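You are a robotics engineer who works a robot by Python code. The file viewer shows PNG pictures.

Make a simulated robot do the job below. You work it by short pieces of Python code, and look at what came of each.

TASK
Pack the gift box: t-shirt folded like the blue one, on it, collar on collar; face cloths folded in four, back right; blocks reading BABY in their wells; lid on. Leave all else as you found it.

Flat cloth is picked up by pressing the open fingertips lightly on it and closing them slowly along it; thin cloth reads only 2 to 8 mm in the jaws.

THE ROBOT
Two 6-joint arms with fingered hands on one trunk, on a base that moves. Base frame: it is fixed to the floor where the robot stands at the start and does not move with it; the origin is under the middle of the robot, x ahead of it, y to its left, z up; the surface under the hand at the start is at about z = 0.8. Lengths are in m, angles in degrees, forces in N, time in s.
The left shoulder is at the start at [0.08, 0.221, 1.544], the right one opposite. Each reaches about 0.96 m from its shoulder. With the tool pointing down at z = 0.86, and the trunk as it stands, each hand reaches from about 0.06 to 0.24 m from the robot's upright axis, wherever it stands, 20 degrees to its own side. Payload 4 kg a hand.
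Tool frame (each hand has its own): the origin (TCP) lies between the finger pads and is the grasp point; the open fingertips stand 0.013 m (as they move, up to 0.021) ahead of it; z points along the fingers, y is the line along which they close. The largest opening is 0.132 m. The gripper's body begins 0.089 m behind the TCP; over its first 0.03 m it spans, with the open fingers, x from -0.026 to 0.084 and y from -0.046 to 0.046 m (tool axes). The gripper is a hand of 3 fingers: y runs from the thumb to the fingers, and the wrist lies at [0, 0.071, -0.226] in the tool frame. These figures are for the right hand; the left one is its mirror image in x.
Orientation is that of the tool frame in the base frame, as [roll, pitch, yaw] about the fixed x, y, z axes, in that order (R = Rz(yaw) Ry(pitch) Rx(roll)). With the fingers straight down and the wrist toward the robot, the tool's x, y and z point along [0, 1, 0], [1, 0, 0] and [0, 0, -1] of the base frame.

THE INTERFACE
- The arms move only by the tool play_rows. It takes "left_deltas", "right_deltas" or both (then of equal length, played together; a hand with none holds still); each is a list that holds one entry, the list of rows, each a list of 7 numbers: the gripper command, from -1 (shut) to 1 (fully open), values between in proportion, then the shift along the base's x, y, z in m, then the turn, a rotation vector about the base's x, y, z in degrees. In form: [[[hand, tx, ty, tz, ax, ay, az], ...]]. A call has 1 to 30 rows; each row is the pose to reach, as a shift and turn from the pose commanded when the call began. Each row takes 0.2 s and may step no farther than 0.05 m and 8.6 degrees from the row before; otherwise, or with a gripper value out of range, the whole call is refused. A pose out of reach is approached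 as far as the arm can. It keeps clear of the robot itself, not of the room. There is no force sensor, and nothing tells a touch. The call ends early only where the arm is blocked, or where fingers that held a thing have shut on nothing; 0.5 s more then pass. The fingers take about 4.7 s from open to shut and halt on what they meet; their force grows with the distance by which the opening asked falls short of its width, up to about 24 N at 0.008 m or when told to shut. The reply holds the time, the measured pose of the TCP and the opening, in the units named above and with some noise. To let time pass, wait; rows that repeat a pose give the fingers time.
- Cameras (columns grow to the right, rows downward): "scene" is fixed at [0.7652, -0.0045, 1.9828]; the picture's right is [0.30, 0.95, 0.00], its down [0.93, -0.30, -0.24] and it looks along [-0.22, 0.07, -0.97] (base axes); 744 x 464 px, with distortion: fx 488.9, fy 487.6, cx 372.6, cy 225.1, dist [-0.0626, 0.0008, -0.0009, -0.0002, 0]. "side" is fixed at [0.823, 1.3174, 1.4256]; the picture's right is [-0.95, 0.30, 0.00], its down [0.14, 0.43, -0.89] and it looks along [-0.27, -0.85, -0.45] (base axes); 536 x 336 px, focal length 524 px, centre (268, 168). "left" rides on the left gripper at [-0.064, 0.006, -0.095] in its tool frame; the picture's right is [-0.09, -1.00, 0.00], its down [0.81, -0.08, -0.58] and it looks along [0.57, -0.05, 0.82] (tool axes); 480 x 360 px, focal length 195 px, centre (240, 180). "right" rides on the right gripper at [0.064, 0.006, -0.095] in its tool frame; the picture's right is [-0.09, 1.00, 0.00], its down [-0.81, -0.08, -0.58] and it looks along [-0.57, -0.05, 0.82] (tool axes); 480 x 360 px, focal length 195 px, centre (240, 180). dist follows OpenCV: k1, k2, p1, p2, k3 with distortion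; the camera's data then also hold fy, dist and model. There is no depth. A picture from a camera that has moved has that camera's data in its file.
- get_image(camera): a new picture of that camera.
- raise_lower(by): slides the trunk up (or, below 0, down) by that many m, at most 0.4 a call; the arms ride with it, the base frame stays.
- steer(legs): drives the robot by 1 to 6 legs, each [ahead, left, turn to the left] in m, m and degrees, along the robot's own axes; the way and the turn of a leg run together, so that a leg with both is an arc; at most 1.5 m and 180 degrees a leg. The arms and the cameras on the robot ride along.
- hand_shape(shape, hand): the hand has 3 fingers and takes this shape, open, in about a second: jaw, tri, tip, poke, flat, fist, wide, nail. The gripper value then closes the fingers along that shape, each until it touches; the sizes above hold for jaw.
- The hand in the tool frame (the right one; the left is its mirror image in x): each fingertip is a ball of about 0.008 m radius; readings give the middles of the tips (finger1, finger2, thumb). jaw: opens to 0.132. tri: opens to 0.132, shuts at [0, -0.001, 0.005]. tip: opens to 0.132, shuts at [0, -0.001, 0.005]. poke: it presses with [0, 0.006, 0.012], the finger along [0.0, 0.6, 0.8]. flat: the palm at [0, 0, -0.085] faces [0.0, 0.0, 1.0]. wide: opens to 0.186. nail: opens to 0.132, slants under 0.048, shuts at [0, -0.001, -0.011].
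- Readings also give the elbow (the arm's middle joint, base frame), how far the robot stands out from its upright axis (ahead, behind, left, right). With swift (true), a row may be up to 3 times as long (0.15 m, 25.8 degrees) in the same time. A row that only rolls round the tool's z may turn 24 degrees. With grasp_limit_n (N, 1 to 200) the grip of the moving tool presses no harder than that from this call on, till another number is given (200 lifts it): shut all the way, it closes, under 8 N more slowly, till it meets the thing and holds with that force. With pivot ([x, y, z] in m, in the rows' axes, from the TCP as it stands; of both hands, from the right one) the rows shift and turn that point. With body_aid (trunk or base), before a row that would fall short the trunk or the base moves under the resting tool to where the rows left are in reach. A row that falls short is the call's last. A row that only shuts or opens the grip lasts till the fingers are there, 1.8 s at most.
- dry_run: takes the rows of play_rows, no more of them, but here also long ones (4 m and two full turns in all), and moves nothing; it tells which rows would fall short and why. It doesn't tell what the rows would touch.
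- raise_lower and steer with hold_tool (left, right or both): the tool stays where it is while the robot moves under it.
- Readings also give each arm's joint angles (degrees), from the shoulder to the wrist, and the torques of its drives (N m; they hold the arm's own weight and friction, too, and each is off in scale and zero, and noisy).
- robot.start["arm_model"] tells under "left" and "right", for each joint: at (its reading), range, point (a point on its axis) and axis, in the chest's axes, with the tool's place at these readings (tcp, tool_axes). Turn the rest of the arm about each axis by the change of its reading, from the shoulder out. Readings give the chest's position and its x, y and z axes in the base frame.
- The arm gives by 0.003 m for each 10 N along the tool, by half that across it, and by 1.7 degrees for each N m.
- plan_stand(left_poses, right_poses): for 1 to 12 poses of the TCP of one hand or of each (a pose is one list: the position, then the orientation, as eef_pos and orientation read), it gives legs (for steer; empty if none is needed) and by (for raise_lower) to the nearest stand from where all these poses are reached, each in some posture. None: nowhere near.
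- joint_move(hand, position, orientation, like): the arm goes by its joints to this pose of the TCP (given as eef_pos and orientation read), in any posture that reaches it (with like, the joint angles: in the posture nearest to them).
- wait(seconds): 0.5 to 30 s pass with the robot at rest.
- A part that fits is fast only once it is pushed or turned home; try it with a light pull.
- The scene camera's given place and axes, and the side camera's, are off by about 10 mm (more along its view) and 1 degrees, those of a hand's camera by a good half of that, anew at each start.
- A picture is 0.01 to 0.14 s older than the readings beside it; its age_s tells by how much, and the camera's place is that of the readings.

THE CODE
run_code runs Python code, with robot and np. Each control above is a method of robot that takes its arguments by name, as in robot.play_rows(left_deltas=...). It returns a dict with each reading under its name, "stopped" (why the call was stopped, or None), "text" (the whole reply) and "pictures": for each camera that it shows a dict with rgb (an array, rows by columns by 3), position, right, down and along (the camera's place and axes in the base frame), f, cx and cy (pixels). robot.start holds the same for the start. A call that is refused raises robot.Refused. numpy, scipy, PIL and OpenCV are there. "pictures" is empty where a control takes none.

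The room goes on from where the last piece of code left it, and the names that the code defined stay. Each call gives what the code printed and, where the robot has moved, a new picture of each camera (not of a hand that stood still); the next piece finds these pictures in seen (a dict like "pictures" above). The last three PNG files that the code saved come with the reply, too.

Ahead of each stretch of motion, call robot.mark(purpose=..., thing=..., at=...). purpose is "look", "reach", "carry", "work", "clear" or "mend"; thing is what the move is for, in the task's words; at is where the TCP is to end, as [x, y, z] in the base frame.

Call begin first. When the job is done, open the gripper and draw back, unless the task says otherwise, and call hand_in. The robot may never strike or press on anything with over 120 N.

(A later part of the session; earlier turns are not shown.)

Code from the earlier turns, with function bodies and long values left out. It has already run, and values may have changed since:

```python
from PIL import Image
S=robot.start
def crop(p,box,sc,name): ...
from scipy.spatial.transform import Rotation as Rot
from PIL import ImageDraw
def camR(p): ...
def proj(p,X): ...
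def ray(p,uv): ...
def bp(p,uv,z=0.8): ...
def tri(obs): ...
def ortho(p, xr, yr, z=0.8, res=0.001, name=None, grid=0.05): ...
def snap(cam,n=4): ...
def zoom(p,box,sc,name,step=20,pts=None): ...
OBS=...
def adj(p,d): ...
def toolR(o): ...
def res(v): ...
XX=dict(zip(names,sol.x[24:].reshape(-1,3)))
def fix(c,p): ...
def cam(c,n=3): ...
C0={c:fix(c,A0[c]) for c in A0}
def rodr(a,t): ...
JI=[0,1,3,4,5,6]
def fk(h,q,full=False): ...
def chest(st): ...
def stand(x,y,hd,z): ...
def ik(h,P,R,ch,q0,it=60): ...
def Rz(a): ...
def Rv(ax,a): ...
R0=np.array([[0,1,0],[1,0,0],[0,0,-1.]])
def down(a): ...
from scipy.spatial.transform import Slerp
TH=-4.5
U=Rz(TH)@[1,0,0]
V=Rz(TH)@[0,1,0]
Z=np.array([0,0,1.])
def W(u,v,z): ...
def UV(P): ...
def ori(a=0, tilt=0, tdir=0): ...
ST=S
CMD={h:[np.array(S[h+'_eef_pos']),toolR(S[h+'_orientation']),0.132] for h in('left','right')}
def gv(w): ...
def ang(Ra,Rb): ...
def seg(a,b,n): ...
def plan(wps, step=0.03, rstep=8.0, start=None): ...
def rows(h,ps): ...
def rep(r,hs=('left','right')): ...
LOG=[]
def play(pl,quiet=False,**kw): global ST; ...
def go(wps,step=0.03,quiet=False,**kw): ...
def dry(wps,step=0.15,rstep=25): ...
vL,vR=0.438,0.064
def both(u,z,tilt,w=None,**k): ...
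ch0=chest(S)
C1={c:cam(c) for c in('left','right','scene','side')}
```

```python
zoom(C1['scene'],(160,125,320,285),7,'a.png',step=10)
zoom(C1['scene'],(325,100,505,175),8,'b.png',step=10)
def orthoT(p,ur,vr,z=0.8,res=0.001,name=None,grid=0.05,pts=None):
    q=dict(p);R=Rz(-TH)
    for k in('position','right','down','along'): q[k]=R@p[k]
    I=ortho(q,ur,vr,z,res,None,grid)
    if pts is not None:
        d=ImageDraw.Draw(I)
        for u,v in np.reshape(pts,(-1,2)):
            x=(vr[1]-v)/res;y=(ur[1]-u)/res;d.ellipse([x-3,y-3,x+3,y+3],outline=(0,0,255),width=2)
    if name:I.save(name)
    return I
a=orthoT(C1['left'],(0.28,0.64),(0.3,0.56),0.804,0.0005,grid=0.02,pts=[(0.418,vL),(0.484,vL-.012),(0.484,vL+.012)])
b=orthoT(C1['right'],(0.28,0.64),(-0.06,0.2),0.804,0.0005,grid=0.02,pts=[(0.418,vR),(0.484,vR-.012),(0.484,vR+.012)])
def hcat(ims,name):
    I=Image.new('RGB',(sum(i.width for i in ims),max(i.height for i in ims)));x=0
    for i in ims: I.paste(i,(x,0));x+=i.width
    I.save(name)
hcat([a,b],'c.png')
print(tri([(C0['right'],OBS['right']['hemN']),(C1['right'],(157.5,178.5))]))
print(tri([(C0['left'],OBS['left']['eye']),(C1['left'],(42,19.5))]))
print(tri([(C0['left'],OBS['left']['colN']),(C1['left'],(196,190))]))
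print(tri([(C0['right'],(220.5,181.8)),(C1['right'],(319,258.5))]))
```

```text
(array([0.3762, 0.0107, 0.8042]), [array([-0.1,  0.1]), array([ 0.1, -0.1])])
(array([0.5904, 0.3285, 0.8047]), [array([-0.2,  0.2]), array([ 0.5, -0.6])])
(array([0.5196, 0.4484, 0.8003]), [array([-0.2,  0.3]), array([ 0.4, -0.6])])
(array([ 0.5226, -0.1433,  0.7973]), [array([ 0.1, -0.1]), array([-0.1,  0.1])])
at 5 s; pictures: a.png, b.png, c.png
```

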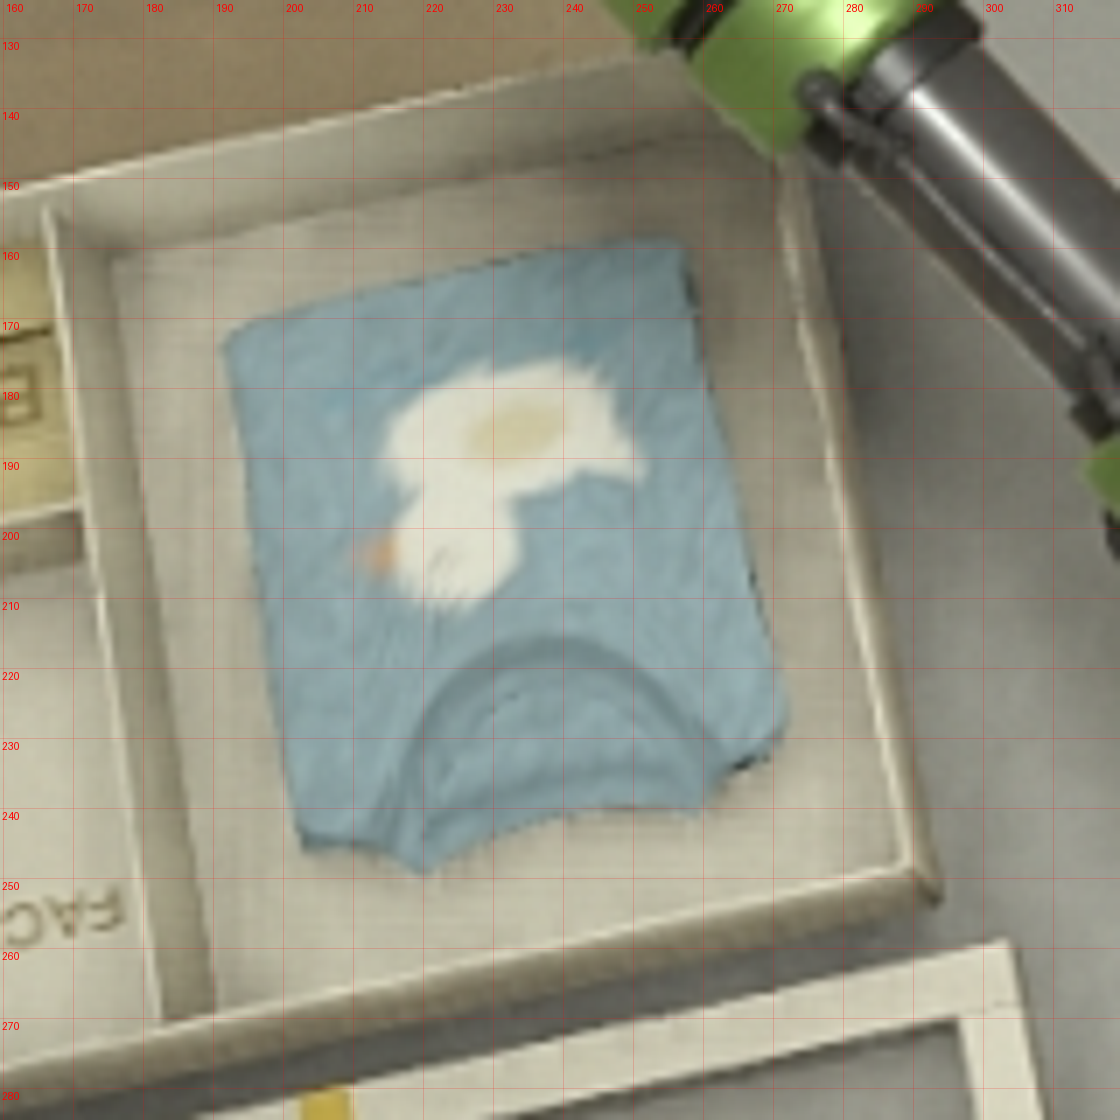

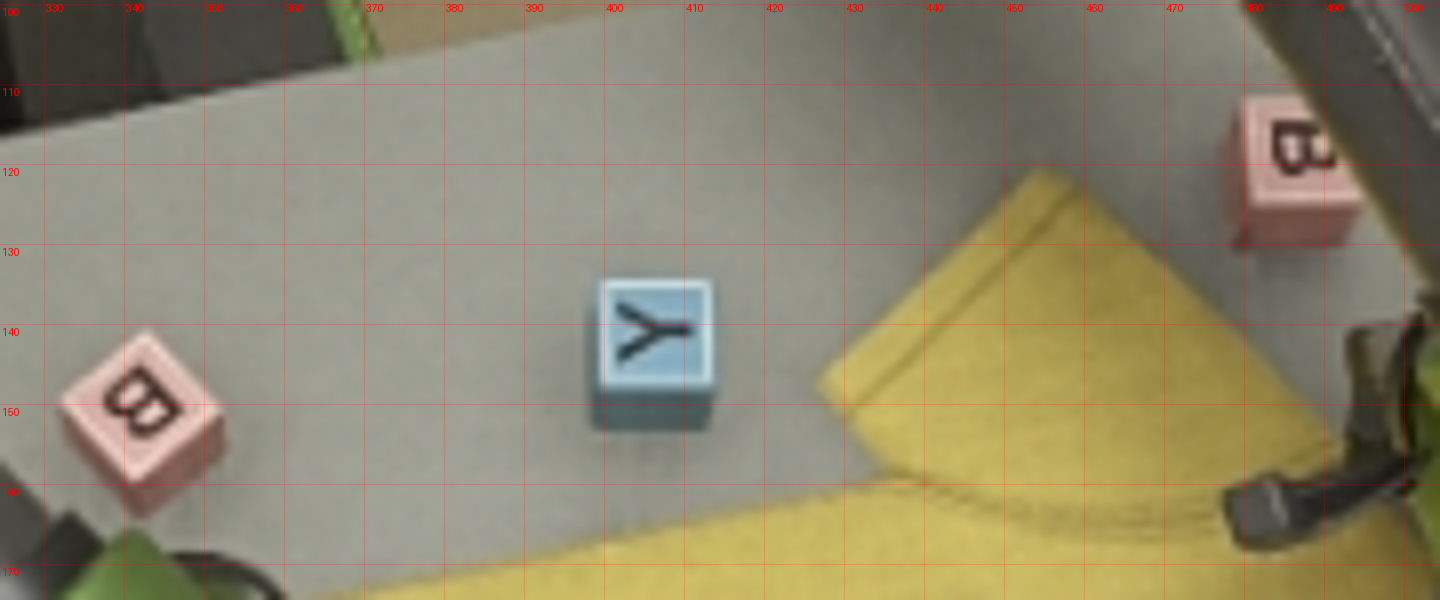

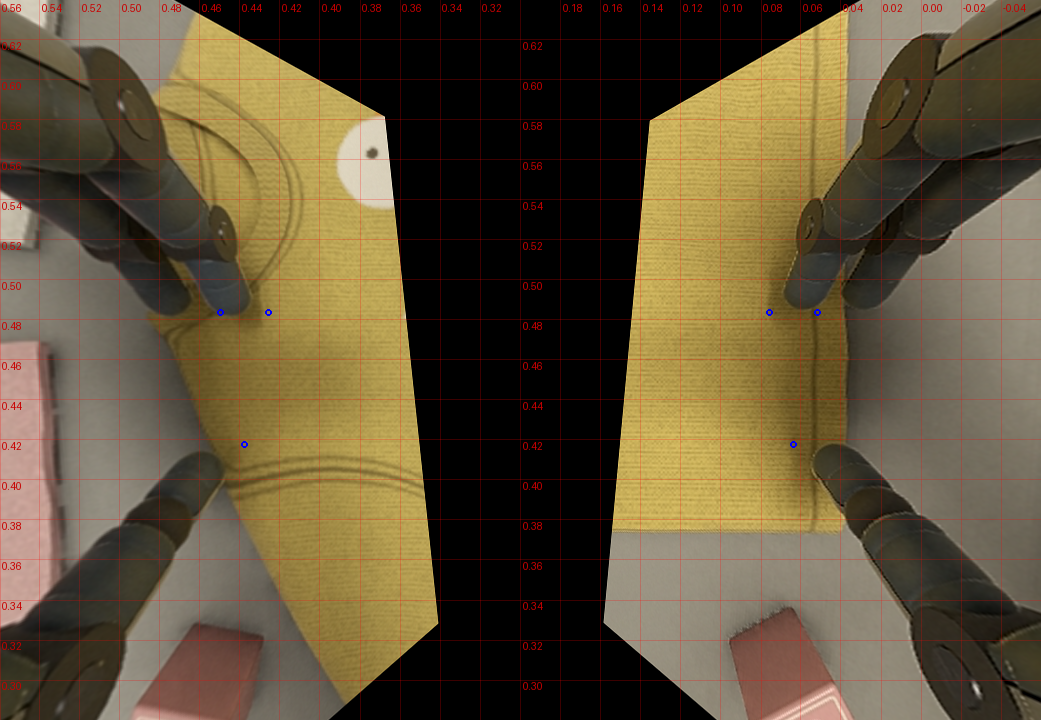

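```python
vL=0.436
def tq(n=6,hs=('left','right')):
    rs=[robot.get_image(camera='side') for i in range(n)]
    for h in hs:
        if h+'_joint torques' in rs[0]:
            P=np.mean([r[h+'_eef_pos'] for r in rs],0)
            print(h,'tq',np.mean([r[h+'_joint torques'] for r in rs],0).round(2),'err',(UV(P-CMD[h][0])*1000).round(1),'gap',np.mean([r[h+'_finger_gap'] for r in rs]).round(4))
        else: print(rs[0].keys()); break
tq()
r=go([both(0.452,0.822,0,n=2),both(0.452,0.812,0,n=3)])
tq()
```

```text
dict_keys(['stopped', 'text', 'taken', 'pictures'])
left uvz [0.4507 0.4356 0.8158] err mm [-1.3 -0.4  3.8] rot 0.2 gap 0.0499 q [20.0, 30.1, 0.0, 31.5, -15.5, -98.7, -21.5]
   tips [[-0.0125, 0.0334, 0.0042], [0.0118, 0.0328, 0.0051], [0.0002, -0.0341, 0.0035]] tipz [0.8116 0.8106 0.8124] tq [0.78, 13.98, -0.09, 4.92, -0.27, -0.12, 0.36]
right uvz [0.4514 0.0639 0.8161] err mm [-0.6 -0.1  4.1] rot 0.2 gap 0.0499 q [-28.7, 31.2, 0.0, 29.5, 20.6, -95.4, 28.4]
   tips [[0.0118, 0.0316, 0.0053], [-0.0115, 0.0308, 0.0046], [0.0009, -0.0334, 0.0042]] tipz [0.8108 0.8115 0.8119] tq [0.73, 18.75, 0.8, 6.49, 0.06, 0.44, -0.04]
t 6.2 chest [0.0022, 0.0009, 1.5441] base [-0.0011, 0.0023, 0.1]
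dict_keys(['stopped', 'text', 'taken', 'pictures'])
at 6 s; pictures: scene, right, left, side
```

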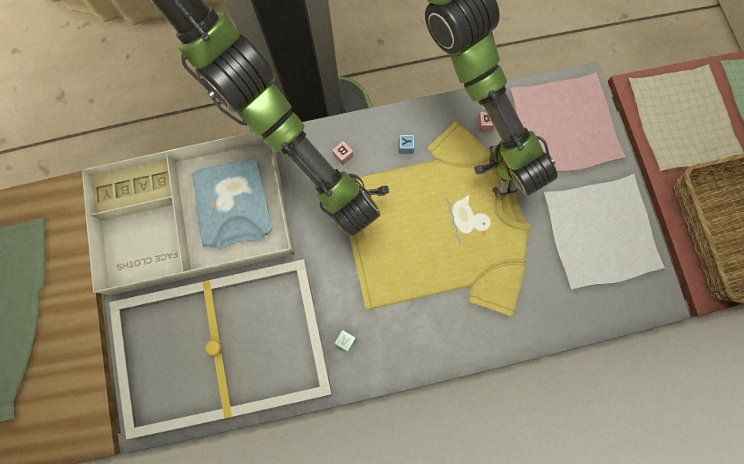

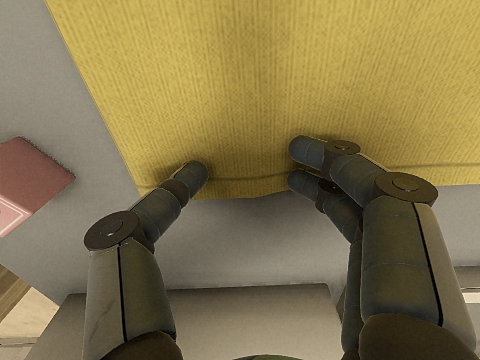

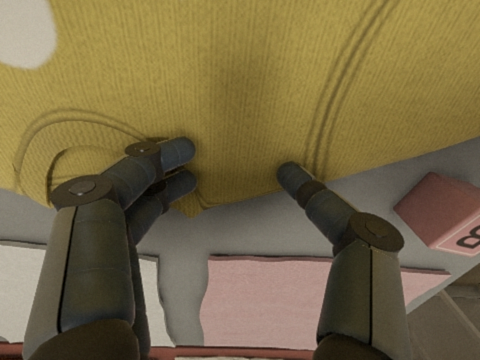

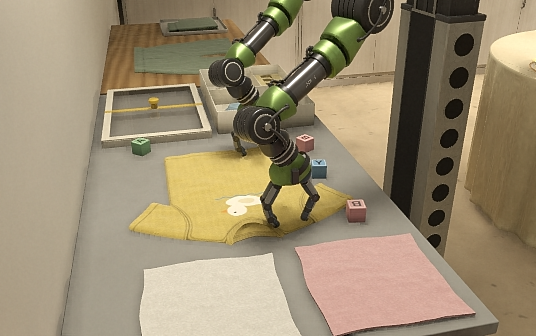

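```python
robot.mark(purpose='work',thing='t-shirt (fold the sides under)',at=[float(x) for x in W(0.49,vL,0.825)])
r=go([both(0.452,0.812,0,0.0,n=13),both(0.452,0.812,0,0.0,n=1)])
def views(hs=('left','right'),sidebox=(100,60,420,300)):
    global CC
    CC={c:cam(c,2) for c in list(hs)+['scene','side']}
    if hs: hcat([Image.fromarray(CC[h]['rgb']).resize((800,600),Image.BICUBIC) for h in hs],'a.png')
    zoom(CC['side'],sidebox,4,'b.png',step=0)
views()
```

```text
left uvz [0.4504 0.4353 0.814 ] err mm [-1.6 -0.7  2. ] rot 0.3 gap 0.011 q [20.0, 29.9, 0.0, 31.6, -15.5, -98.7, -21.5]
   tips [[-0.0119, 0.008, 0.0027], [0.0118, 0.0077, 0.0029], [-0.0003, -0.0082, -0.0005]] tipz [0.8113 0.811  0.8145] tq [1.1, 16.42, 0.0, 5.35, -0.37, -0.34, 0.23]
right uvz [0.4515 0.0638 0.8141] err mm [-0.5 -0.2  2.1] rot 0.3 gap 0.0099 q [-28.7, 31.2, 0.0, 29.3, 20.6, -95.2, 28.3]
   tips [[0.012, 0.0081, 0.0027], [-0.012, 0.0076, 0.0032], [0.0, -0.0073, -0.0004]] tipz [0.8114 0.8109 0.8145] tq [0.41, 19.73, 0.18, 7.67, 0.18, -0.16, 0.22]
t 11.1 chest [0.0038, 0.0015, 1.5438] base [-0.0011, 0.0023, 0.1]
at 11 s; pictures: scene, right, left, side, a.png, b.png
```

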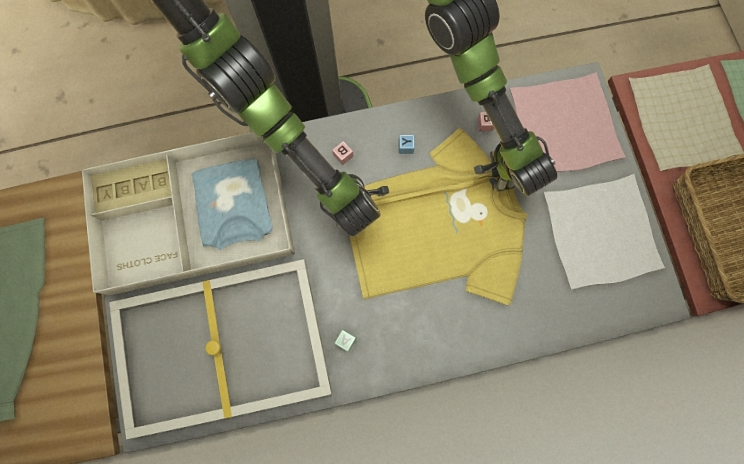

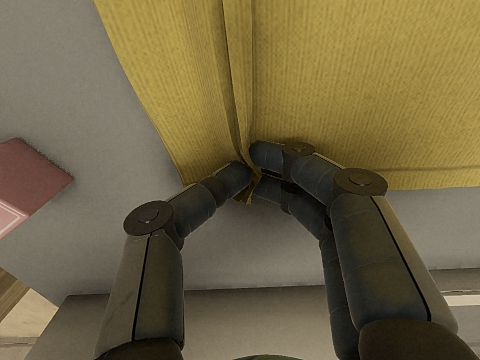

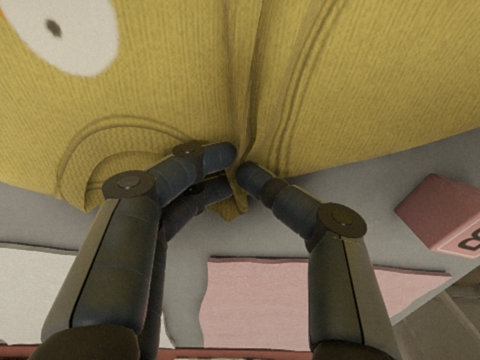

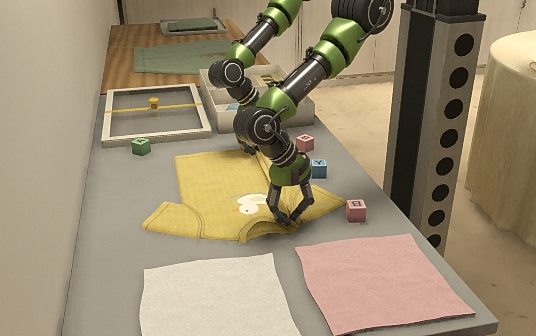

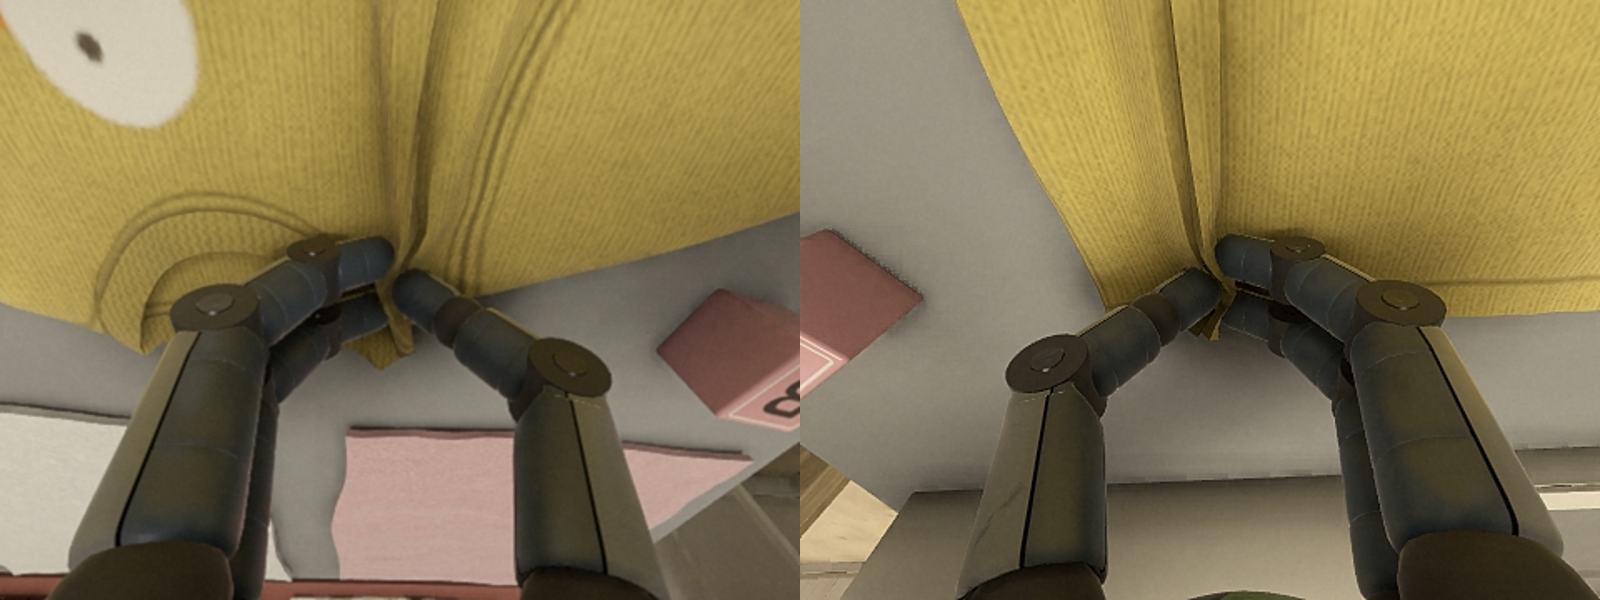

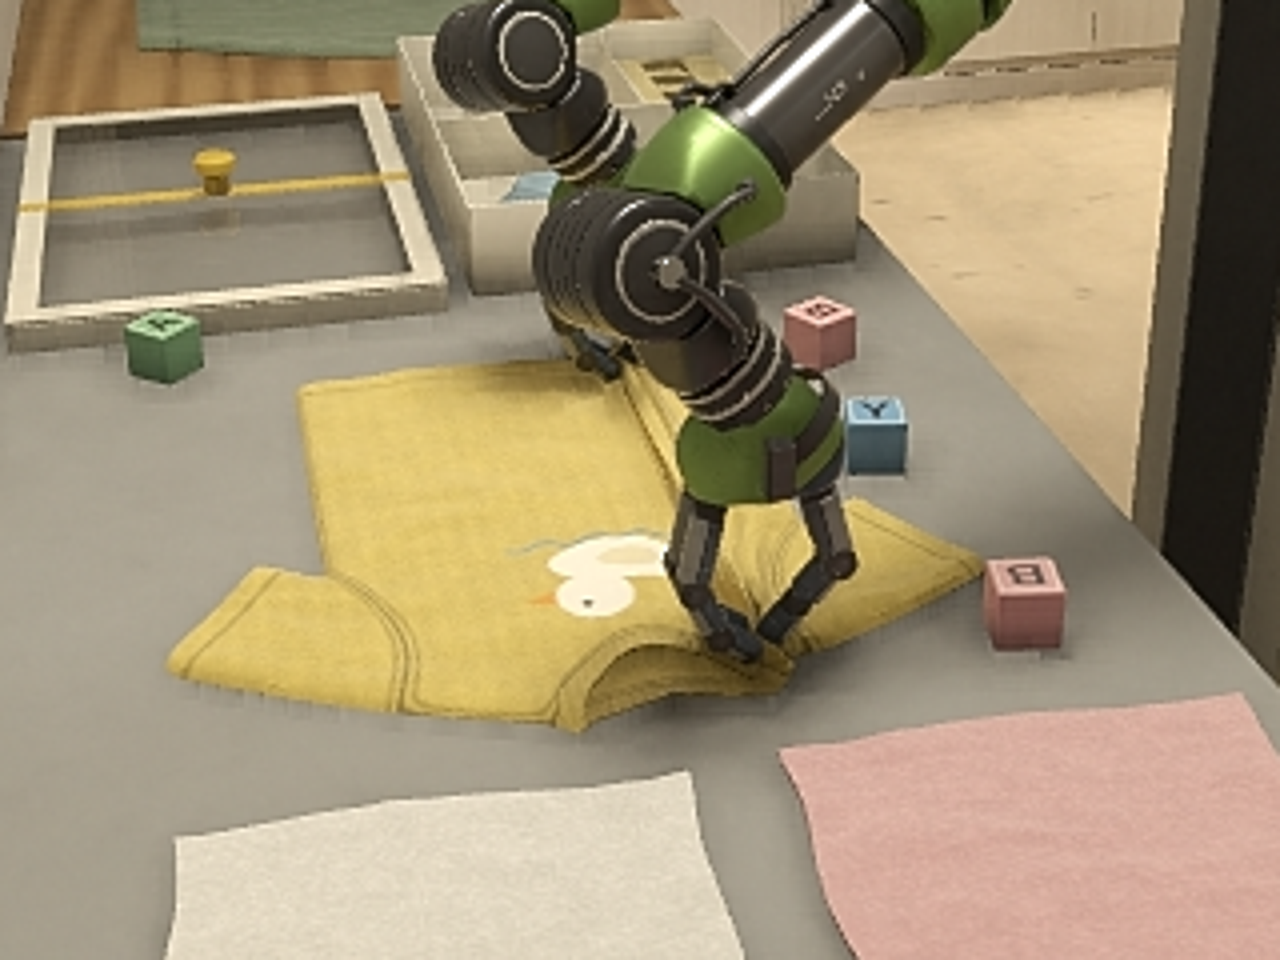

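```python
r=go([both(0.454,0.84,4,n=2),both(0.46,0.88,16),both(0.475,0.94,32)],step=0.02)
views()
```

```text
left uvz [0.4731 0.4352 0.9422] err mm [-1.9 -0.8  2.2] rot 0.2 gap 0.0084 q [26.2, 3.6, 0.0, 92.8, -4.3, -102.9, -31.3]
   tips [[-0.0122, 0.0068, 0.0034], [0.0118, 0.0073, 0.0031], [0.0001, -0.0054, -0.0003]] tipz [0.9429 0.9435 0.9396] tq [0.91, 10.65, -0.53, 8.4, -0.15, 0.06, 0.25]
right uvz [0.4738 0.0635 0.9412] err mm [-1.2 -0.5  1.2] rot 0.3 gap 0.0093 q [-36.8, 5.7, 0.0, 90.0, 5.2, -101.7, 41.9]
   tips [[0.012, 0.0081, 0.0027], [-0.012, 0.0076, 0.0032], [-0.0004, -0.006, -0.0001]] tipz [0.9432 0.9426 0.9381] tq [0.29, 14.26, 0.61, 11.78, -0.15, 0.25, 0.24]
t 13.6 chest [0.003, 0.0014, 1.5438] base [-0.0011, 0.0023, 0.1]
at 14 s; pictures: scene, right, left, side, a.png, b.png
```

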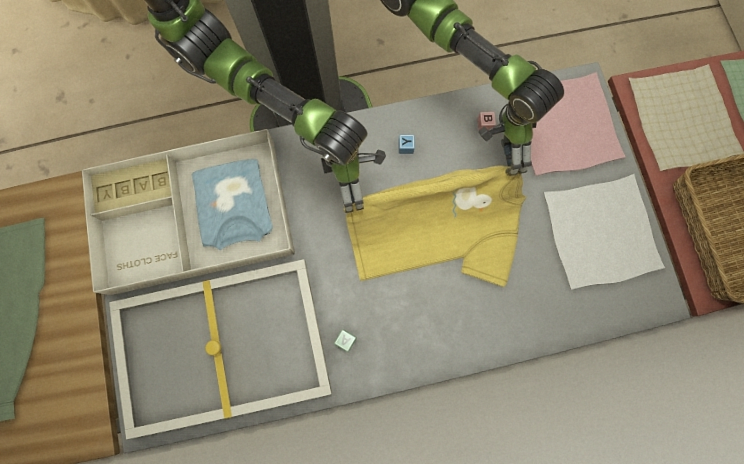

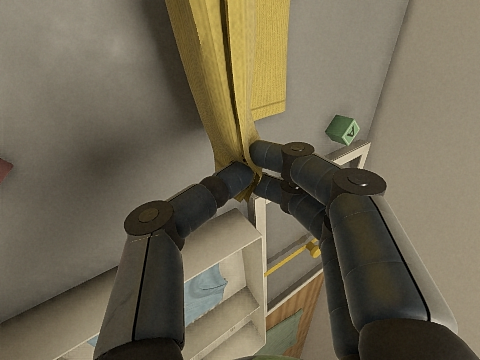

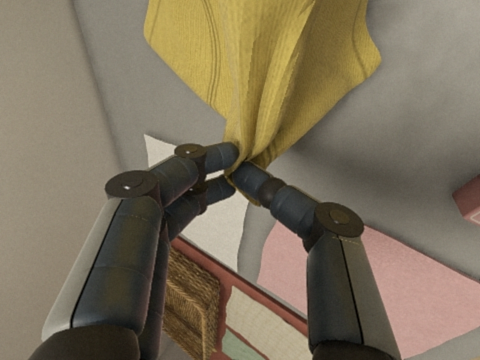

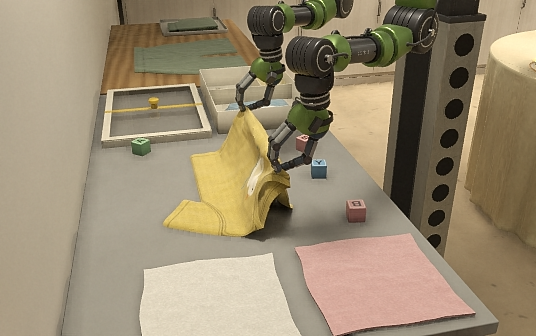

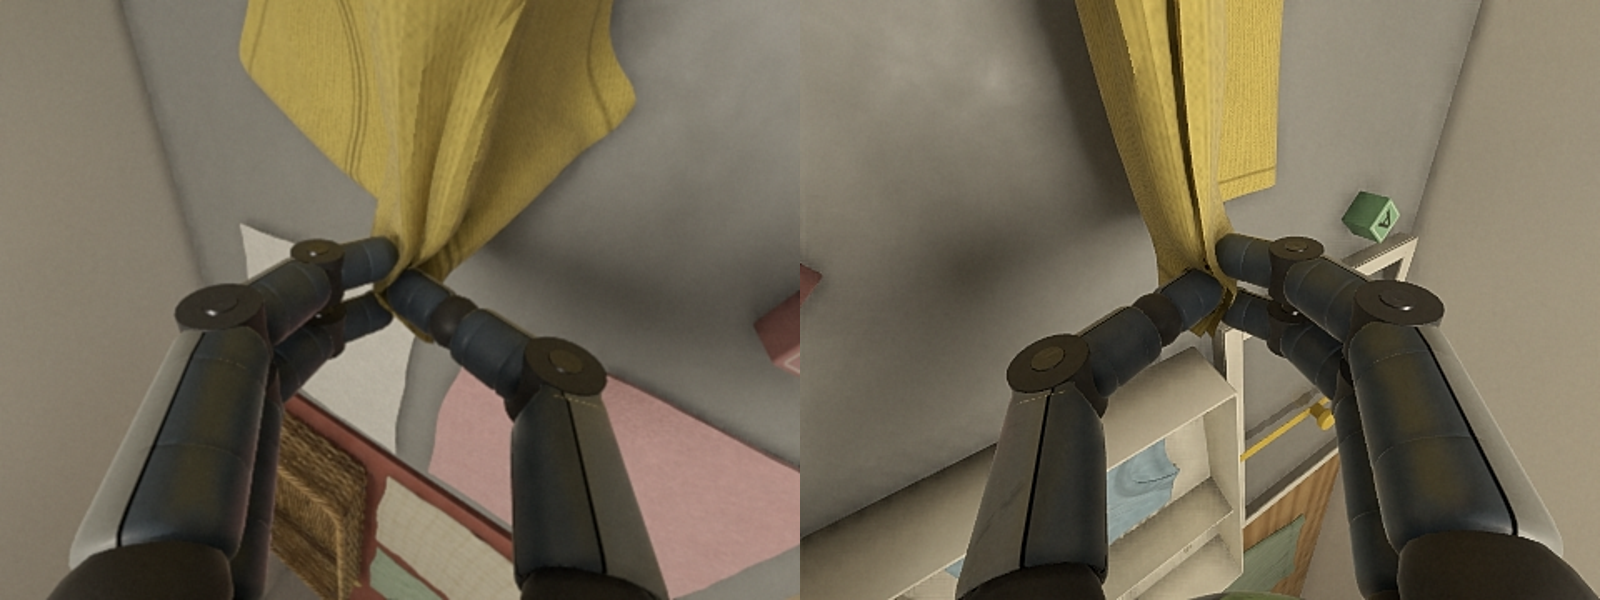

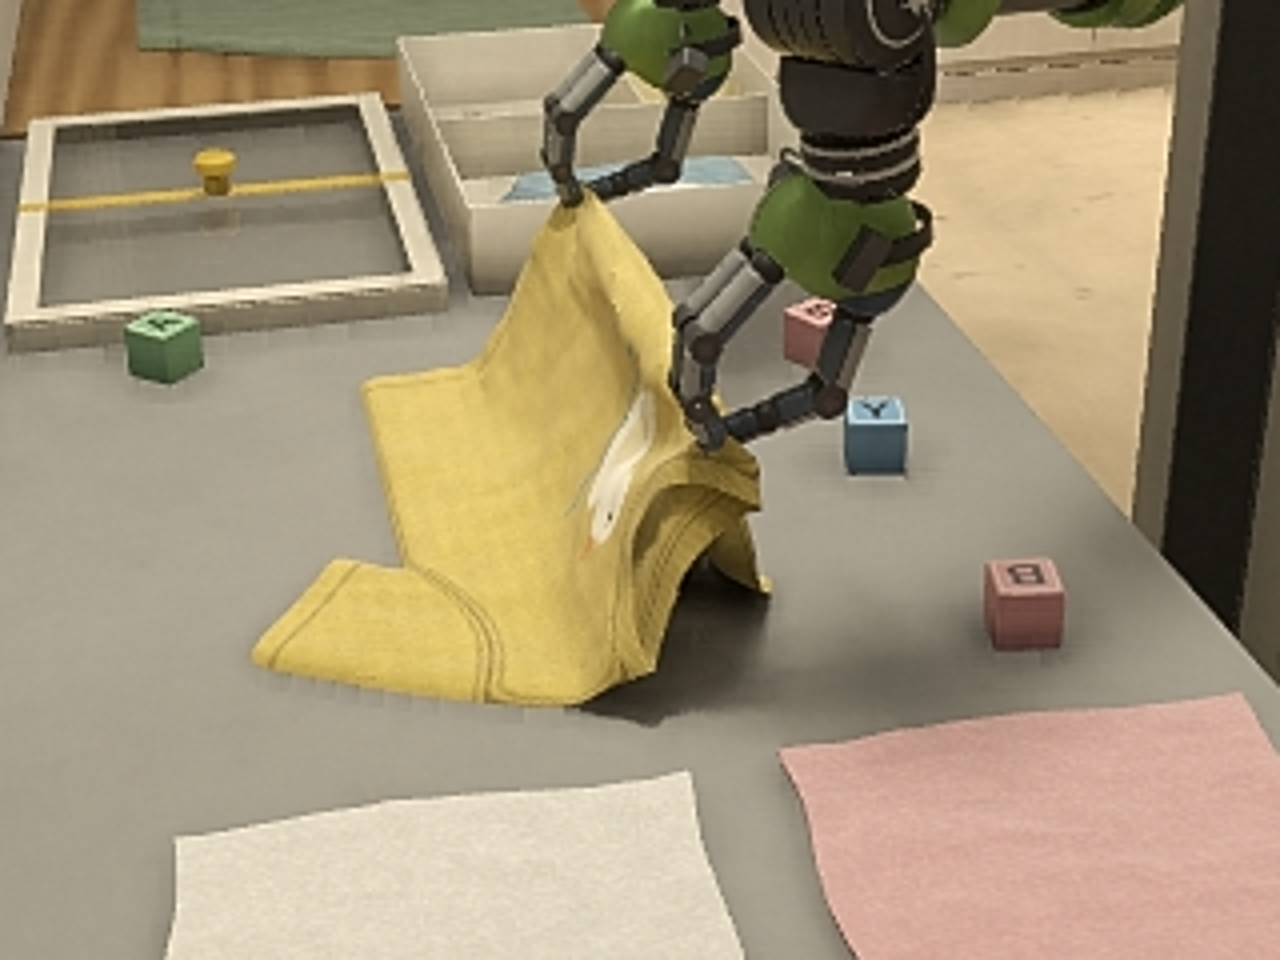

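```python
def body(h,q,ch):
    T,R,pts,axs=fk(h,q,True);c,Rc=ch;f=lambda p:c+Rc@p
    T=f(T);R=Rc@R;sh,el,wr=f(pts[1]),f(pts[2]),f(pts[4]);a=Rc@axs[4];sx=1 if h=='right' else -1
    caps=[(sh,el,0.06),(el,el+(wr-el)*0.45,0.055),(el,wr,0.04),(wr-a*0.02,wr+a*0.02,0.05),(wr,T+R@[0,0,-0.125],0.04),(T+R@[0,-0.02,-0.11],T+R@[0,0.02,-0.11],0.035),(T+R@[0,0,-0.11],T+R@[0.07*sx,0.006,-0.10],0.018),(T+R@[0,-0.04,-0.05],T+R@[0,0.04,-0.05],0.024),(T+R@[0,0,-0.05],T,0.022)]
    return caps
def sd(a,b,c,d):
    t=np.linspace(0,1,15)[:,None];A=a+(b-a)*t;B=c+(d-c)*t
    return np.linalg.norm(A[:,None]-B[None],axis=2).min()
def clear(qL,qR,ch):
    L=body('left',qL,ch);Rr=body('right',qR,ch)
    return min((round(sd(a,b,c,d)-r-s,3),i,j) for i,(a,b,r) in enumerate(L) for j,(c,d,s) in enumerate(Rr))
def sim(pl,ch,q0=None,every=1,show=True):
    q={h:np.array(ST[h+'_joint angles']) if not q0 or h not in q0 else q0[h] for h in('left','right')}
    N=len(next(iter(pl.values())));worst=0;cm=(9,)
    for i in range(N):
        s='';qq=dict(q)
        for h in pl:
            q[h],e=ik(h,pl[h][i][0],pl[h][i][1],ch,q[h]);worst=max(worst,e)
            s+=' %s %s e%.3f dq%.0f'%(h[0],np.round(q[h][JI]).astype(int).tolist(),e,np.abs(q[h]-qq[h]).max())
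        cl=clear(q['left'],q['right'],ch);cm=min(cm,cl)
        if show and(i%every==0 or i==N-1):print(i,s,cl)
    print('worst',round(worst,4),'clear',cm);return q
print('box',[UV(XX[k]) for k in('boxNR','boxFR','divN','divF','sdR')],UV(bp(C1['scene'],(289,248.5),0.862)),UV(bp(C1['scene'],(293.5,253),0.80)))
print('blue',UV(bp(C1['scene'],[(191.5,172),(256.5,158.5),(272,227),(202,245),(220,249.5),(259,241)],0.82)))
def pair(u,v,z,a,half=0.062,tilt=0,tdir=0,w=None,aL=None,aR=None,**k):
    d=Rz(TH+a+90)@[1,0,0]   # from left hand to right hand, for a=-90: +u
    c=W(u,v,z)
    return dict(left=(c-d*half,ori(a if aL is None else aL,tilt,tdir),w),right=(c+d*half,ori(a if aR is None else aR,tilt,tdir),w),**k)
for zc in(1.544,1.45):
  ch=stand(0,0,0,zc)
  st={'left':[W(0.47,0.43,0.9),ori(0,30),0],'right':[W(0.47,0.06,0.9),ori(0,30),0]}
  pl=plan([pair(0.55,0.263,0.87,-90),pair(0.55,0.263,0.815,-90),pair(0.53,0.263,1.05,-90),pair(0.47,0,1.1,-135),pair(0.48,-0.23,1.1,-179),pair(0.48,-0.23,1.05,-179),pair(0.28,-0.23,0.85,-179)],0.06,16,start=st)
  sim(pl,ch,every=2)
```

```text
box [array([ 0.2211, -0.5724,  0.862 ]), array([ 0.529 , -0.5712,  0.8652]), array([ 0.229 , -0.3567,  0.8606]), array([ 0.5261, -0.3573,  0.858 ]), array([ 0.3365, -0.5645,  0.8544])] [ 0.5298 -0.1035  0.862 ] [ 0.5301 -0.103   0.8   ]
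blue [[ 0.2724 -0.3146  0.82  ]
 [ 0.2745 -0.1468  0.82  ]
 [ 0.459  -0.1398  0.82  ]
 [ 0.4651 -0.3156  0.82  ]
 [ 0.486  -0.2739  0.82  ]
 [ 0.4863 -0.1771  0.82  ]]
0  l [20, 5, 84, -12, -98, -40] e0.000 dq9 r [-36, 15, 71, 14, -91, 54] e0.000 dq19 (np.float64(0.146), 6, 6)
2  l [9, 6, 81, -24, -95, -58] e0.000 dq9 r [-35, 34, 40, 27, -72, 75] e0.000 dq18 (np.float64(0.06), 3, 3)
4  l [-3, 7, 77, -35, -90, -74] e0.000 dq8 r [-34, 50, 10, 41, -47, 89] e0.047 dq11 (np.float64(-0.007), 3, 4)
6  l [-9, 12, 60, -41, -79, -75] e0.000 dq14 r [-34, 47, 10, 43, -35, 101] e0.111 dq4 (np.float64(-0.026), 3, 4)
8  l [-9, 5, 88, -40, -96, -89] e0.000 dq12 r [-35, 54, 10, 43, -44, 104] e0.036 dq5 (np.float64(-0.002), 3, 3)
10  l [-9, 6, 107, -43, -110, -102] e0.000 dq9 r [-30, 87, 2, 113, -115, -131] e0.928 dq238 (np.float64(0.181), 3, 1)
12  l [-20, 4, 113, -43, -110, -108] e0.000 dq5 r [-30, 32, 74, 25, -76, -172] e0.262 dq20 (np.float64(-0.016), 3, 2)
14  l [-31, 4, 116, -43, -110, -113] e0.000 dq5 r [-23, 18, 99, 20, -82, -172] e0.201 dq11 (np.float64(-0.005), 3, 2)
16  l [-41, 6, 116, -42, -109, -118] e0.000 dq5 r [-14, 8, 115, 17, -86, -172] e0.164 dq8 (np.float64(0.007), 3, 3)
18  l [-47, 13, 107, -38, -101, -124] e0.000 dq5 r [-2, 1, 123, 13, -86, -172] e0.137 dq6 (np.float64(-0.007), 3, 3)
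20  l [-52, 21, 95, -33, -92, -131] e0.000 dq6 r [11, -2, 127, 11, -86, -172] e0.119 dq7 (np.float64(-0.009), 3, 3)
22  l [-53, 23, 83, -30, -80, -132] e0.000 dq7 r [18, -6, 121, 10, -77, -172] e0.119 dq9 (np.float64(-0.004), 3, 3)
24  l [-61, 14, 83, -34, -75, -121] e0.000 dq6 r [23, -19, 120, 14, -63, -172] e0.162 dq7 (np.float64(0.005), 3, 3)
26  l [-69, 9, 77, -38, -71, -106] e0.000 dq8 r [32, -28, 114, 23, -52, -172] e0.251 dq6 (np.float64(0.02), 3, 2)
27  l [-74, 8, 71, -40, -69, -98] e0.000 dq8 r [41, -30, 109, 31, -50, -172] e0.327 dq9 (np.float64(0.018), 5, 7)
worst 0.9275 clear (np.float64(-0.026), 3, 4)
0  l [20, 5, 99, -13, -113, -43] e0.000 dq12 r [-36, 14, 88, 14, -107, 58] e0.000 dq16 (np.float64(0.146), 6, 6)
2  l [9, 6, 97, -26, -110, -64] e0.000 dq10 r [-35, 29, 64, 25, -90, 83] e0.000 dq12 (np.float64(0.061), 3, 3)
4  l [-3, 6, 94, -36, -103, -83] e0.000 dq9 r [-34, 49, 26, 36, -61, 99] e0.000 dq23 (np.float64(0.001), 3, 3)
6  l [-9, 7, 82, -40, -92, -86] e0.000 dq10 r [-34, 45, 26, 39, -48, 108] e0.048 dq5 (np.float64(-0.018), 3, 3)
8  l [-9, 6, 103, -42, -107, -99] e0.000 dq9 r [-35, 51, 31, 35, -60, 117] e0.000 dq8 (np.float64(-0.015), 3, 2)
10  l [-9, 12, 117, -49, -115, -115] e0.042 dq8 r [-35, 47, 58, 30, -79, 131] e0.000 dq10 (np.float64(-0.028), 3, 2)
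12  l [-20, 11, 122, -49, -115, -120] e0.043 dq6 r [-30, 32, 88, 25, -88, 146] e0.000 dq13 (np.float64(-0.016), 3, 2)
14  l [-31, 12, 124, -49, -115, -125] e0.042 dq5 r [-23, 22, 109, 20, -95, 156] e0.000 dq9 (np.float64(-0.011), 3, 3)
16  l [-41, 15, 123, -48, -115, -130] e0.036 dq5 r [-14, 14, 124, 17, -101, 162] e0.000 dq7 (np.float64(-0.006), 3, 3)
18  l [-47, 21, 114, -41, -113, -133] e0.000 dq5 r [-2, 9, 132, 13, -102, 167] e0.000 dq6 (np.float64(-0.016), 3, 3)
20  l [-52, 27, 102, -34, -103, -139] e0.000 dq6 r [11, 6, 135, 11, -102, 169] e0.000 dq7 (np.float64(-0.015), 3, 3)
22  l [-53, 28, 92, -29, -92, -139] e0.000 dq6 r [18, 1, 131, 10, -93, 169] e0.000 dq9 (np.float64(-0.009), 3, 3)
24  l [-61, 17, 96, -33, -88, -129] e0.000 dq5 r [23, -18, 134, 13, -78, 162] e0.000 dq9 (np.float64(-0.005), 3, 3)
26  l [-69, 8, 93, -36, -84, -116] e0.000 dq7 r [31, -33, 130, 20, -61, 148] e0.000 dq8 (np.float64(0.002), 3, 3)
27  l [-74, 6, 90, -38, -82, -108] e0.000 dq8 r [39, -38, 125, 27, -56, 135] e0.000 dq13 (np.float64(0.001), 3, 2)
worst 0.0477 clear (np.float64(-0.028), 3, 2)
at 14 s; pictures: none, as the robot has not moved
```

```python
def hp(a,tilt,tdir,lean,ldir):
    # fingers tilt toward tdir, then lean toward ldir
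    return Rv(np.cross(Rz(TH+ldir)@[1,0,0],Z),lean)@ori(a,tilt,tdir)
def pair(u,v,z,col,half=0.062,tL=0,tR=0,lean=0,w=None,dL=0,dR=-180,**k):
    # col: table heading of the collar; left hand is on the collar direction's left
    d=Rz(TH+col-90)@[1,0,0]; c=W(u,v,z)
    return dict(left=(c-d*half,hp(col+dL,tL,col,lean,col-90),w),right=(c+d*half,hp(col+dR,tR,col,lean,col+90),w),**k)
for zc,by in((1.47,0),(1.44,0),(1.47,0.1)):
  ch=stand(0,by,0,zc)
  st={'left':[W(0.43,0.43,0.9),ori(0,40),0],'right':[W(0.43,0.06,0.9),ori(0,40),0]}
  pl=plan([pair(0.52,0.24,0.88,90,lean=6),pair(0.52,0.24,0.815,90,lean=6),pair(0.52,0.24,0.92,90,lean=10,tL=15),pair(0.52,0.2,1.05,80,lean=12,tL=35),pair(0.5,0,1.11,45,lean=12,tL=60),pair(0.5,-0.23,1.11,0,lean=12,tL=65),pair(0.5,-0.23,1.05,0,lean=12,tL=60),pair(0.29,-0.23,0.85,0,lean=12,tL=35)],0.06,16,start=st)
  sim(pl,ch,every=2)
```

```text
0  l [27, -5, 106, 3, -107, -19] e0.000 dq14 r [-43, 5, 95, 7, -100, 61] e0.000 dq19 (np.float64(0.135), 6, 6)
2  l [19, -4, 105, 15, -113, 18] e0.000 dq18 r [-39, 20, 76, 19, -92, 83] e0.000 dq11 (np.float64(0.066), 6, 5)
4  l [13, -1, 101, 30, -110, 52] e0.000 dq17 r [-35, 34, 52, 29, -77, 100] e0.000 dq13 (np.float64(-0.004), 6, 5)
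6  l [9, 0, 98, 41, -100, 81] e0.000 dq14 r [-33, 58, 4, 46, -49, 103] e0.015 dq30 (np.float64(0.015), 6, 5)
8  l [9, 1, 86, 40, -92, 74] e0.000 dq6 r [-33, 54, 4, 46, -44, 101] e0.050 dq2 (np.float64(0.004), 6, 5)
10  l [0, -3, 110, 26, -97, 89] e0.000 dq10 r [-32, 61, 4, 46, -55, 106] e0.007 dq5 (np.float64(0.033), 6, 4)
12  l [-12, -1, 121, 12, -108, 94] e0.000 dq7 r [-29, 54, 37, 38, -73, -172] e0.324 dq53 (np.float64(0.037), 6, 7)
14  l [-25, 2, 126, -1, -114, 93] e0.000 dq8 r [-25, 38, 74, 34, -88, -172] e0.225 dq18 (np.float64(0.024), 6, 7)
16  l [-39, 3, 125, -12, -115, 89] e0.000 dq7 r [-17, 27, 97, 31, -94, -172] e0.166 dq10 (np.float64(0.024), 6, 7)
18  l [-51, 6, 122, -22, -115, 82] e0.000 dq6 r [-7, 20, 112, 30, -100, -172] e0.126 dq7 (np.float64(0.027), 3, 1)
20  l [-56, 9, 117, -20, -108, 72] e0.000 dq5 r [5, 13, 122, 26, -101, -172] e0.096 dq6 (np.float64(0.027), 6, 7)
22  l [-58, 13, 111, -16, -101, 59] e0.000 dq7 r [18, 10, 128, 24, -101, -172] e0.076 dq7 (np.float64(0.03), 6, 7)
24  l [-57, 13, 101, -9, -93, 52] e0.000 dq6 r [25, 3, 124, 22, -91, -172] e0.090 dq10 (np.float64(0.032), 6, 7)
26  l [-62, 6, 101, -2, -91, 58] e0.000 dq3 r [31, -13, 126, 26, -80, -172] e0.147 dq8 (np.float64(0.026), 6, 7)
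28  l [-67, 1, 96, 5, -87, 63] e0.000 dq4 r [42, -24, 122, 33, -72, -172] e0.240 dq6 (np.float64(0.028), 6, 7)
29  l [-70, 0, 93, 10, -83, 65] e0.000 dq4 r [50, -26, 118, 37, -71, -172] e0.303 dq8 (np.float64(0.032), 3, 1)
worst 0.7128 clear (np.float64(-0.004), 6, 5)
0  l [27, -5, 111, 3, -112, -19] e0.000 dq18 r [-43, 6, 99, 7, -105, 61] e0.000 dq20 (np.float64(0.135), 6, 6)
2  l [19, -3, 109, 16, -115, 19] e0.020 dq19 r [-39, 20, 81, 19, -97, 84] e0.000 dq11 (np.float64(0.066), 6, 6)
4  l [13, -1, 106, 31, -115, 55] e0.000 dq17 r [-35, 33, 59, 29, -82, 103] e0.000 dq12 (np.float64(-0.004), 6, 5)
6  l [9, 0, 103, 42, -104, 85] e0.000 dq14 r [-33, 53, 18, 42, -57, 110] e0.000 dq26 (np.float64(0.022), 6, 4)
8  l [9, 0, 92, 40, -95, 77] e0.000 dq6 r [-33, 49, 18, 42, -52, 108] e0.034 dq2 (np.float64(0.007), 6, 5)
10  l [0, -2, 114, 26, -102, 91] e0.000 dq10 r [-32, 52, 27, 41, -66, 118] e0.000 dq9 (np.float64(0.038), 6, 5)
12  l [-12, 1, 124, 13, -113, 96] e0.000 dq7 r [-29, 43, 60, 36, -82, 136] e0.000 dq12 (np.float64(0.045), 6, 5)
14  l [-25, 4, 129, -1, -115, 93] e0.032 dq8 r [-25, 36, 82, 34, -92, 150] e0.000 dq13 (np.float64(0.038), 3, 1)
16  l [-39, 6, 128, -13, -115, 87] e0.032 dq7 r [-17, 27, 101, 32, -98, 160] e0.000 dq9 (np.float64(0.033), 4, 1)
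18  l [-51, 9, 125, -24, -115, 80] e0.029 dq6 r [-7, 22, 115, 30, -104, 167] e0.000 dq6 (np.float64(0.031), 4, 1)
20  l [-56, 11, 120, -21, -113, 70] e0.000 dq5 r [5, 16, 125, 27, -105, 172] e0.004 dq6 (np.float64(0.041), 4, 1)
22  l [-58, 15, 113, -16, -105, 58] e0.000 dq6 r [18, 13, 130, 24, -106, 172] e0.023 dq7 (np.float64(0.049), 3, 1)
24  l [-57, 15, 104, -9, -97, 52] e0.000 dq5 r [25, 5, 127, 22, -95, 172] e0.008 dq10 (np.float64(0.051), 6, 7)
26  l [-62, 7, 105, -2, -96, 58] e0.000 dq4 r [31, -13, 130, 26, -84, 163] e0.000 dq9 (np.float64(0.05), 3, 1)
28  l [-67, 1, 101, 5, -92, 64] e0.000 dq4 r [42, -28, 127, 32, -73, 145] e0.000 dq10 (np.float64(0.042), 3, 1)
29  l [-70, -1, 98, 9, -88, 66] e0.000 dq4 r [50, -33, 123, 37, -71, 133] e0.000 dq13 (np.float64(0.032), 3, 1)
worst 0.034 clear (np.float64(-0.004), 6, 5)
0  l [11, -10, 111, 5, -105, -2] e0.000 dq29 r [-31, -4, 105, 6, -102, 49] e0.000 dq15 (np.float64(0.135), 6, 6)
2  l [2, -6, 107, 18, -109, 34] e0.000 dq18 r [-29, 11, 89, 19, -99, 74] e0.000 dq12 (np.float64(0.066), 6, 5)
4  l [-3, -3, 103, 31, -103, 66] e0.000 dq15 r [-26, 24, 69, 30, -87, 95] e0.000 dq10 (np.float64(-0.004), 6, 5)
6  l [-7, 0, 98, 40, -90, 93] e0.000 dq13 r [-25, 37, 44, 40, -69, 111] e0.000 dq14 (np.float64(0.022), 6, 4)
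8  l [-7, 0, 87, 40, -82, 86] e0.000 dq6 r [-25, 53, 2, 51, -50, 89] e0.010 dq29 (np.float64(0.017), 6, 4)
10  l [-16, -1, 107, 22, -91, 103] e0.000 dq9 r [-23, 57, 18, 43, -66, -172] e0.429 dq11 (np.float64(0.047), 6, 7)
12  l [-27, 4, 116, 8, -105, 108] e0.000 dq7 r [-21, 43, 58, 39, -86, -172] e0.325 dq22 (np.float64(0.015), 3, 1)
14  l [-38, 9, 117, -4, -113, 105] e0.000 dq7 r [-15, 34, 83, 38, -96, -172] e0.251 dq13 (np.float64(0.007), 3, 1)
16  l [-50, 13, 113, -14, -114, 98] e0.000 dq6 r [-6, 25, 100, 37, -101, -172] e0.203 dq8 (np.float64(0.002), 4, 1)
18  l [-59, 17, 107, -24, -113, 90] e0.000 dq5 r [6, 21, 112, 36, -105, -172] e0.170 dq6 (np.float64(-0.004), 4, 1)
20  l [-63, 21, 100, -22, -105, 79] e0.000 dq6 r [19, 17, 118, 34, -105, -172] e0.146 dq7 (np.float64(0.002), 4, 1)
22  l [-64, 25, 92, -18, -97, 66] e0.000 dq7 r [32, 16, 119, 31, -103, -172] e0.129 dq6 (np.float64(0.009), 3, 1)
24  l [-63, 26, 82, -11, -87, 59] e0.000 dq6 r [38, 11, 114, 29, -94, -172] e0.146 dq8 (np.float64(0.01), 3, 1)
26  l [-67, 20, 82, -3, -87, 63] e0.000 dq4 r [45, -2, 116, 33, -88, -172] e0.208 dq6 (np.float64(0.002), 3, 1)
28  l [-72, 16, 78, 5, -82, 67] e0.000 dq4 r [56, -10, 111, 37, -83, -172] e0.294 dq6 (np.float64(-0.009), 3, 1)
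29  l [-74, 15, 74, 9, -79, 68] e0.000 dq4 r [63, -11, 107, 40, -83, -172] e0.346 dq7 (np.float64(-0.015), 3, 1)
worst 0.4545 clear (np.float64(-0.015), 3, 1)
at 14 s; pictures: none, as the robot has not moved
```

```python
def evalp(pl,ch,q0):
    q={h:np.array(q0[h],float) for h in q0};N=len(pl['left']);worst=0;cm=9;mg=99;cl0=None
    for i in range(N):
        for h in pl:
            qn,e=ik(h,pl[h][i][0],pl[h][i][1],ch,q[h],it=80 if i==0 else 25);worst=max(worst,e);q[h]=qn
            mg=min(mg,115-abs(qn[5]),172-abs(qn[6]),qn[3]-15)
        if worst>0.01: return worst,cm,mg,i
        cm=min(cm,clear(q['left'],q['right'],ch)[0])
    return worst,cm,mg,N
import itertools,time
t0=time.time();resu=[]
for c0,dL,by,zc,vc in itertools.product((90,70,55),(0,-180),(0,-0.1),(1.544,1.49,1.44),(0.2,)):
    uc=0.55
    ch=stand(0,by,0,zc);tl=(0,20,50,65,60,35) if dL==0 else (0,0,10,15,15,20)
    w0=pair(uc,vc,0.815,c0,lean=6,dL=dL,w=0)
    st={h:list(w0[h]) for h in('left','right')}
    pl=plan([w0,pair(uc,vc,0.92,c0,lean=10,tL=tl[1],dL=dL),pair(uc,vc-0.05,1.06,c0*.8,lean=12,tL=tl[2],dL=dL),pair(0.53,-0.05,1.10,c0*.35,lean=12,tL=tl[3],dL=dL),pair(0.5,-0.23,1.10,0,lean=12,tL=tl[3],dL=dL),pair(0.5,-0.23,1.05,0,lean=12,tL=tl[4],dL=dL),pair(0.29,-0.23,0.85,0,lean=12,tL=tl[5],tR=20,dL=dL)],0.1,25,start=st)
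    q0={'left':[0,5,0,85,40 if dL==0 else -30,-90,70 if dL==0 else -100],'right':[-30,40,0,50,30,-65,120]}
    print(c0,dL,by,zc,np.round(evalp(pl,ch,q0),3))
print(time.time()-t0)
```

```text
90 0 0 1.544 [0.098 9.    5.    0.   ]
90 0 0 1.49 [0.063 9.    5.    0.   ]
90 0 0 1.44 [0.034 9.    5.    0.   ]
90 0 -0.1 1.544 [0.144 9.    5.    0.   ]
90 0 -0.1 1.49 [0.109 9.    5.    0.   ]
90 0 -0.1 1.44 [0.08 9.   5.   0.  ]
90 -180 0 1.544 [0.098 9.    5.    0.   ]
90 -180 0 1.49 [0.063 9.    5.    0.   ]
90 -180 0 1.44 [0.034 9.    5.    0.   ]
90 -180 -0.1 1.544 [0.144 9.    5.    0.   ]
90 -180 -0.1 1.49 [0.109 9.    5.    0.   ]
90 -180 -0.1 1.44 [0.08 9.   5.   0.  ]
70 0 0 1.544 [0.074 9.    5.    0.   ]
70 0 0 1.49 [0.034 9.    5.    0.   ]
70 0 0 1.44 [ 1.311  0.022 -2.886  1.   ]
70 0 -0.1 1.544 [0.121 9.    5.    0.   ]
70 0 -0.1 1.49 [0.082 9.    5.    0.   ]
70 0 -0.1 1.44 [0.05  9.    3.694 0.   ]
70 -180 0 1.544 [0.074 9.    5.    0.   ]
70 -180 0 1.49 [0.034 9.    5.    0.   ]
70 -180 0 1.44 [ 1.311  0.054 -2.886  1.   ]
70 -180 -0.1 1.544 [0.121 9.    5.    0.   ]
70 -180 -0.1 1.49 [0.082 9.    5.    0.   ]
70 -180 -0.1 1.44 [0.05 9.   5.   0.  ]
55 0 0 1.544 [0.047 9.    9.322 0.   ]
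55 0 0 1.49 [0.011 9.    1.87  0.   ]
55 0 0 1.44 [0.021 0.022 0.    5.   ]
55 0 -0.1 1.544 [0.095 9.    5.459 0.   ]
55 0 -0.1 1.49 [0.057 9.    5.966 0.   ]
55 0 -0.1 1.44 [0.024 9.    0.    0.   ]
55 -180 0 1.544 [0.047 9.    9.322 0.   ]
55 -180 0 1.49 [0.011 9.    1.87  0.   ]
55 -180 0 1.44 [0.021 0.05  0.    5.   ]
55 -180 -0.1 1.544 [0.095 9.    5.459 0.   ]
55 -180 -0.1 1.49 [0.057 9.    6.549 0.   ]
55 -180 -0.1 1.44 [0.024 9.    8.073 0.   ]
0.9336094856262207
at 14 s; pictures: none, as the robot has not moved
```

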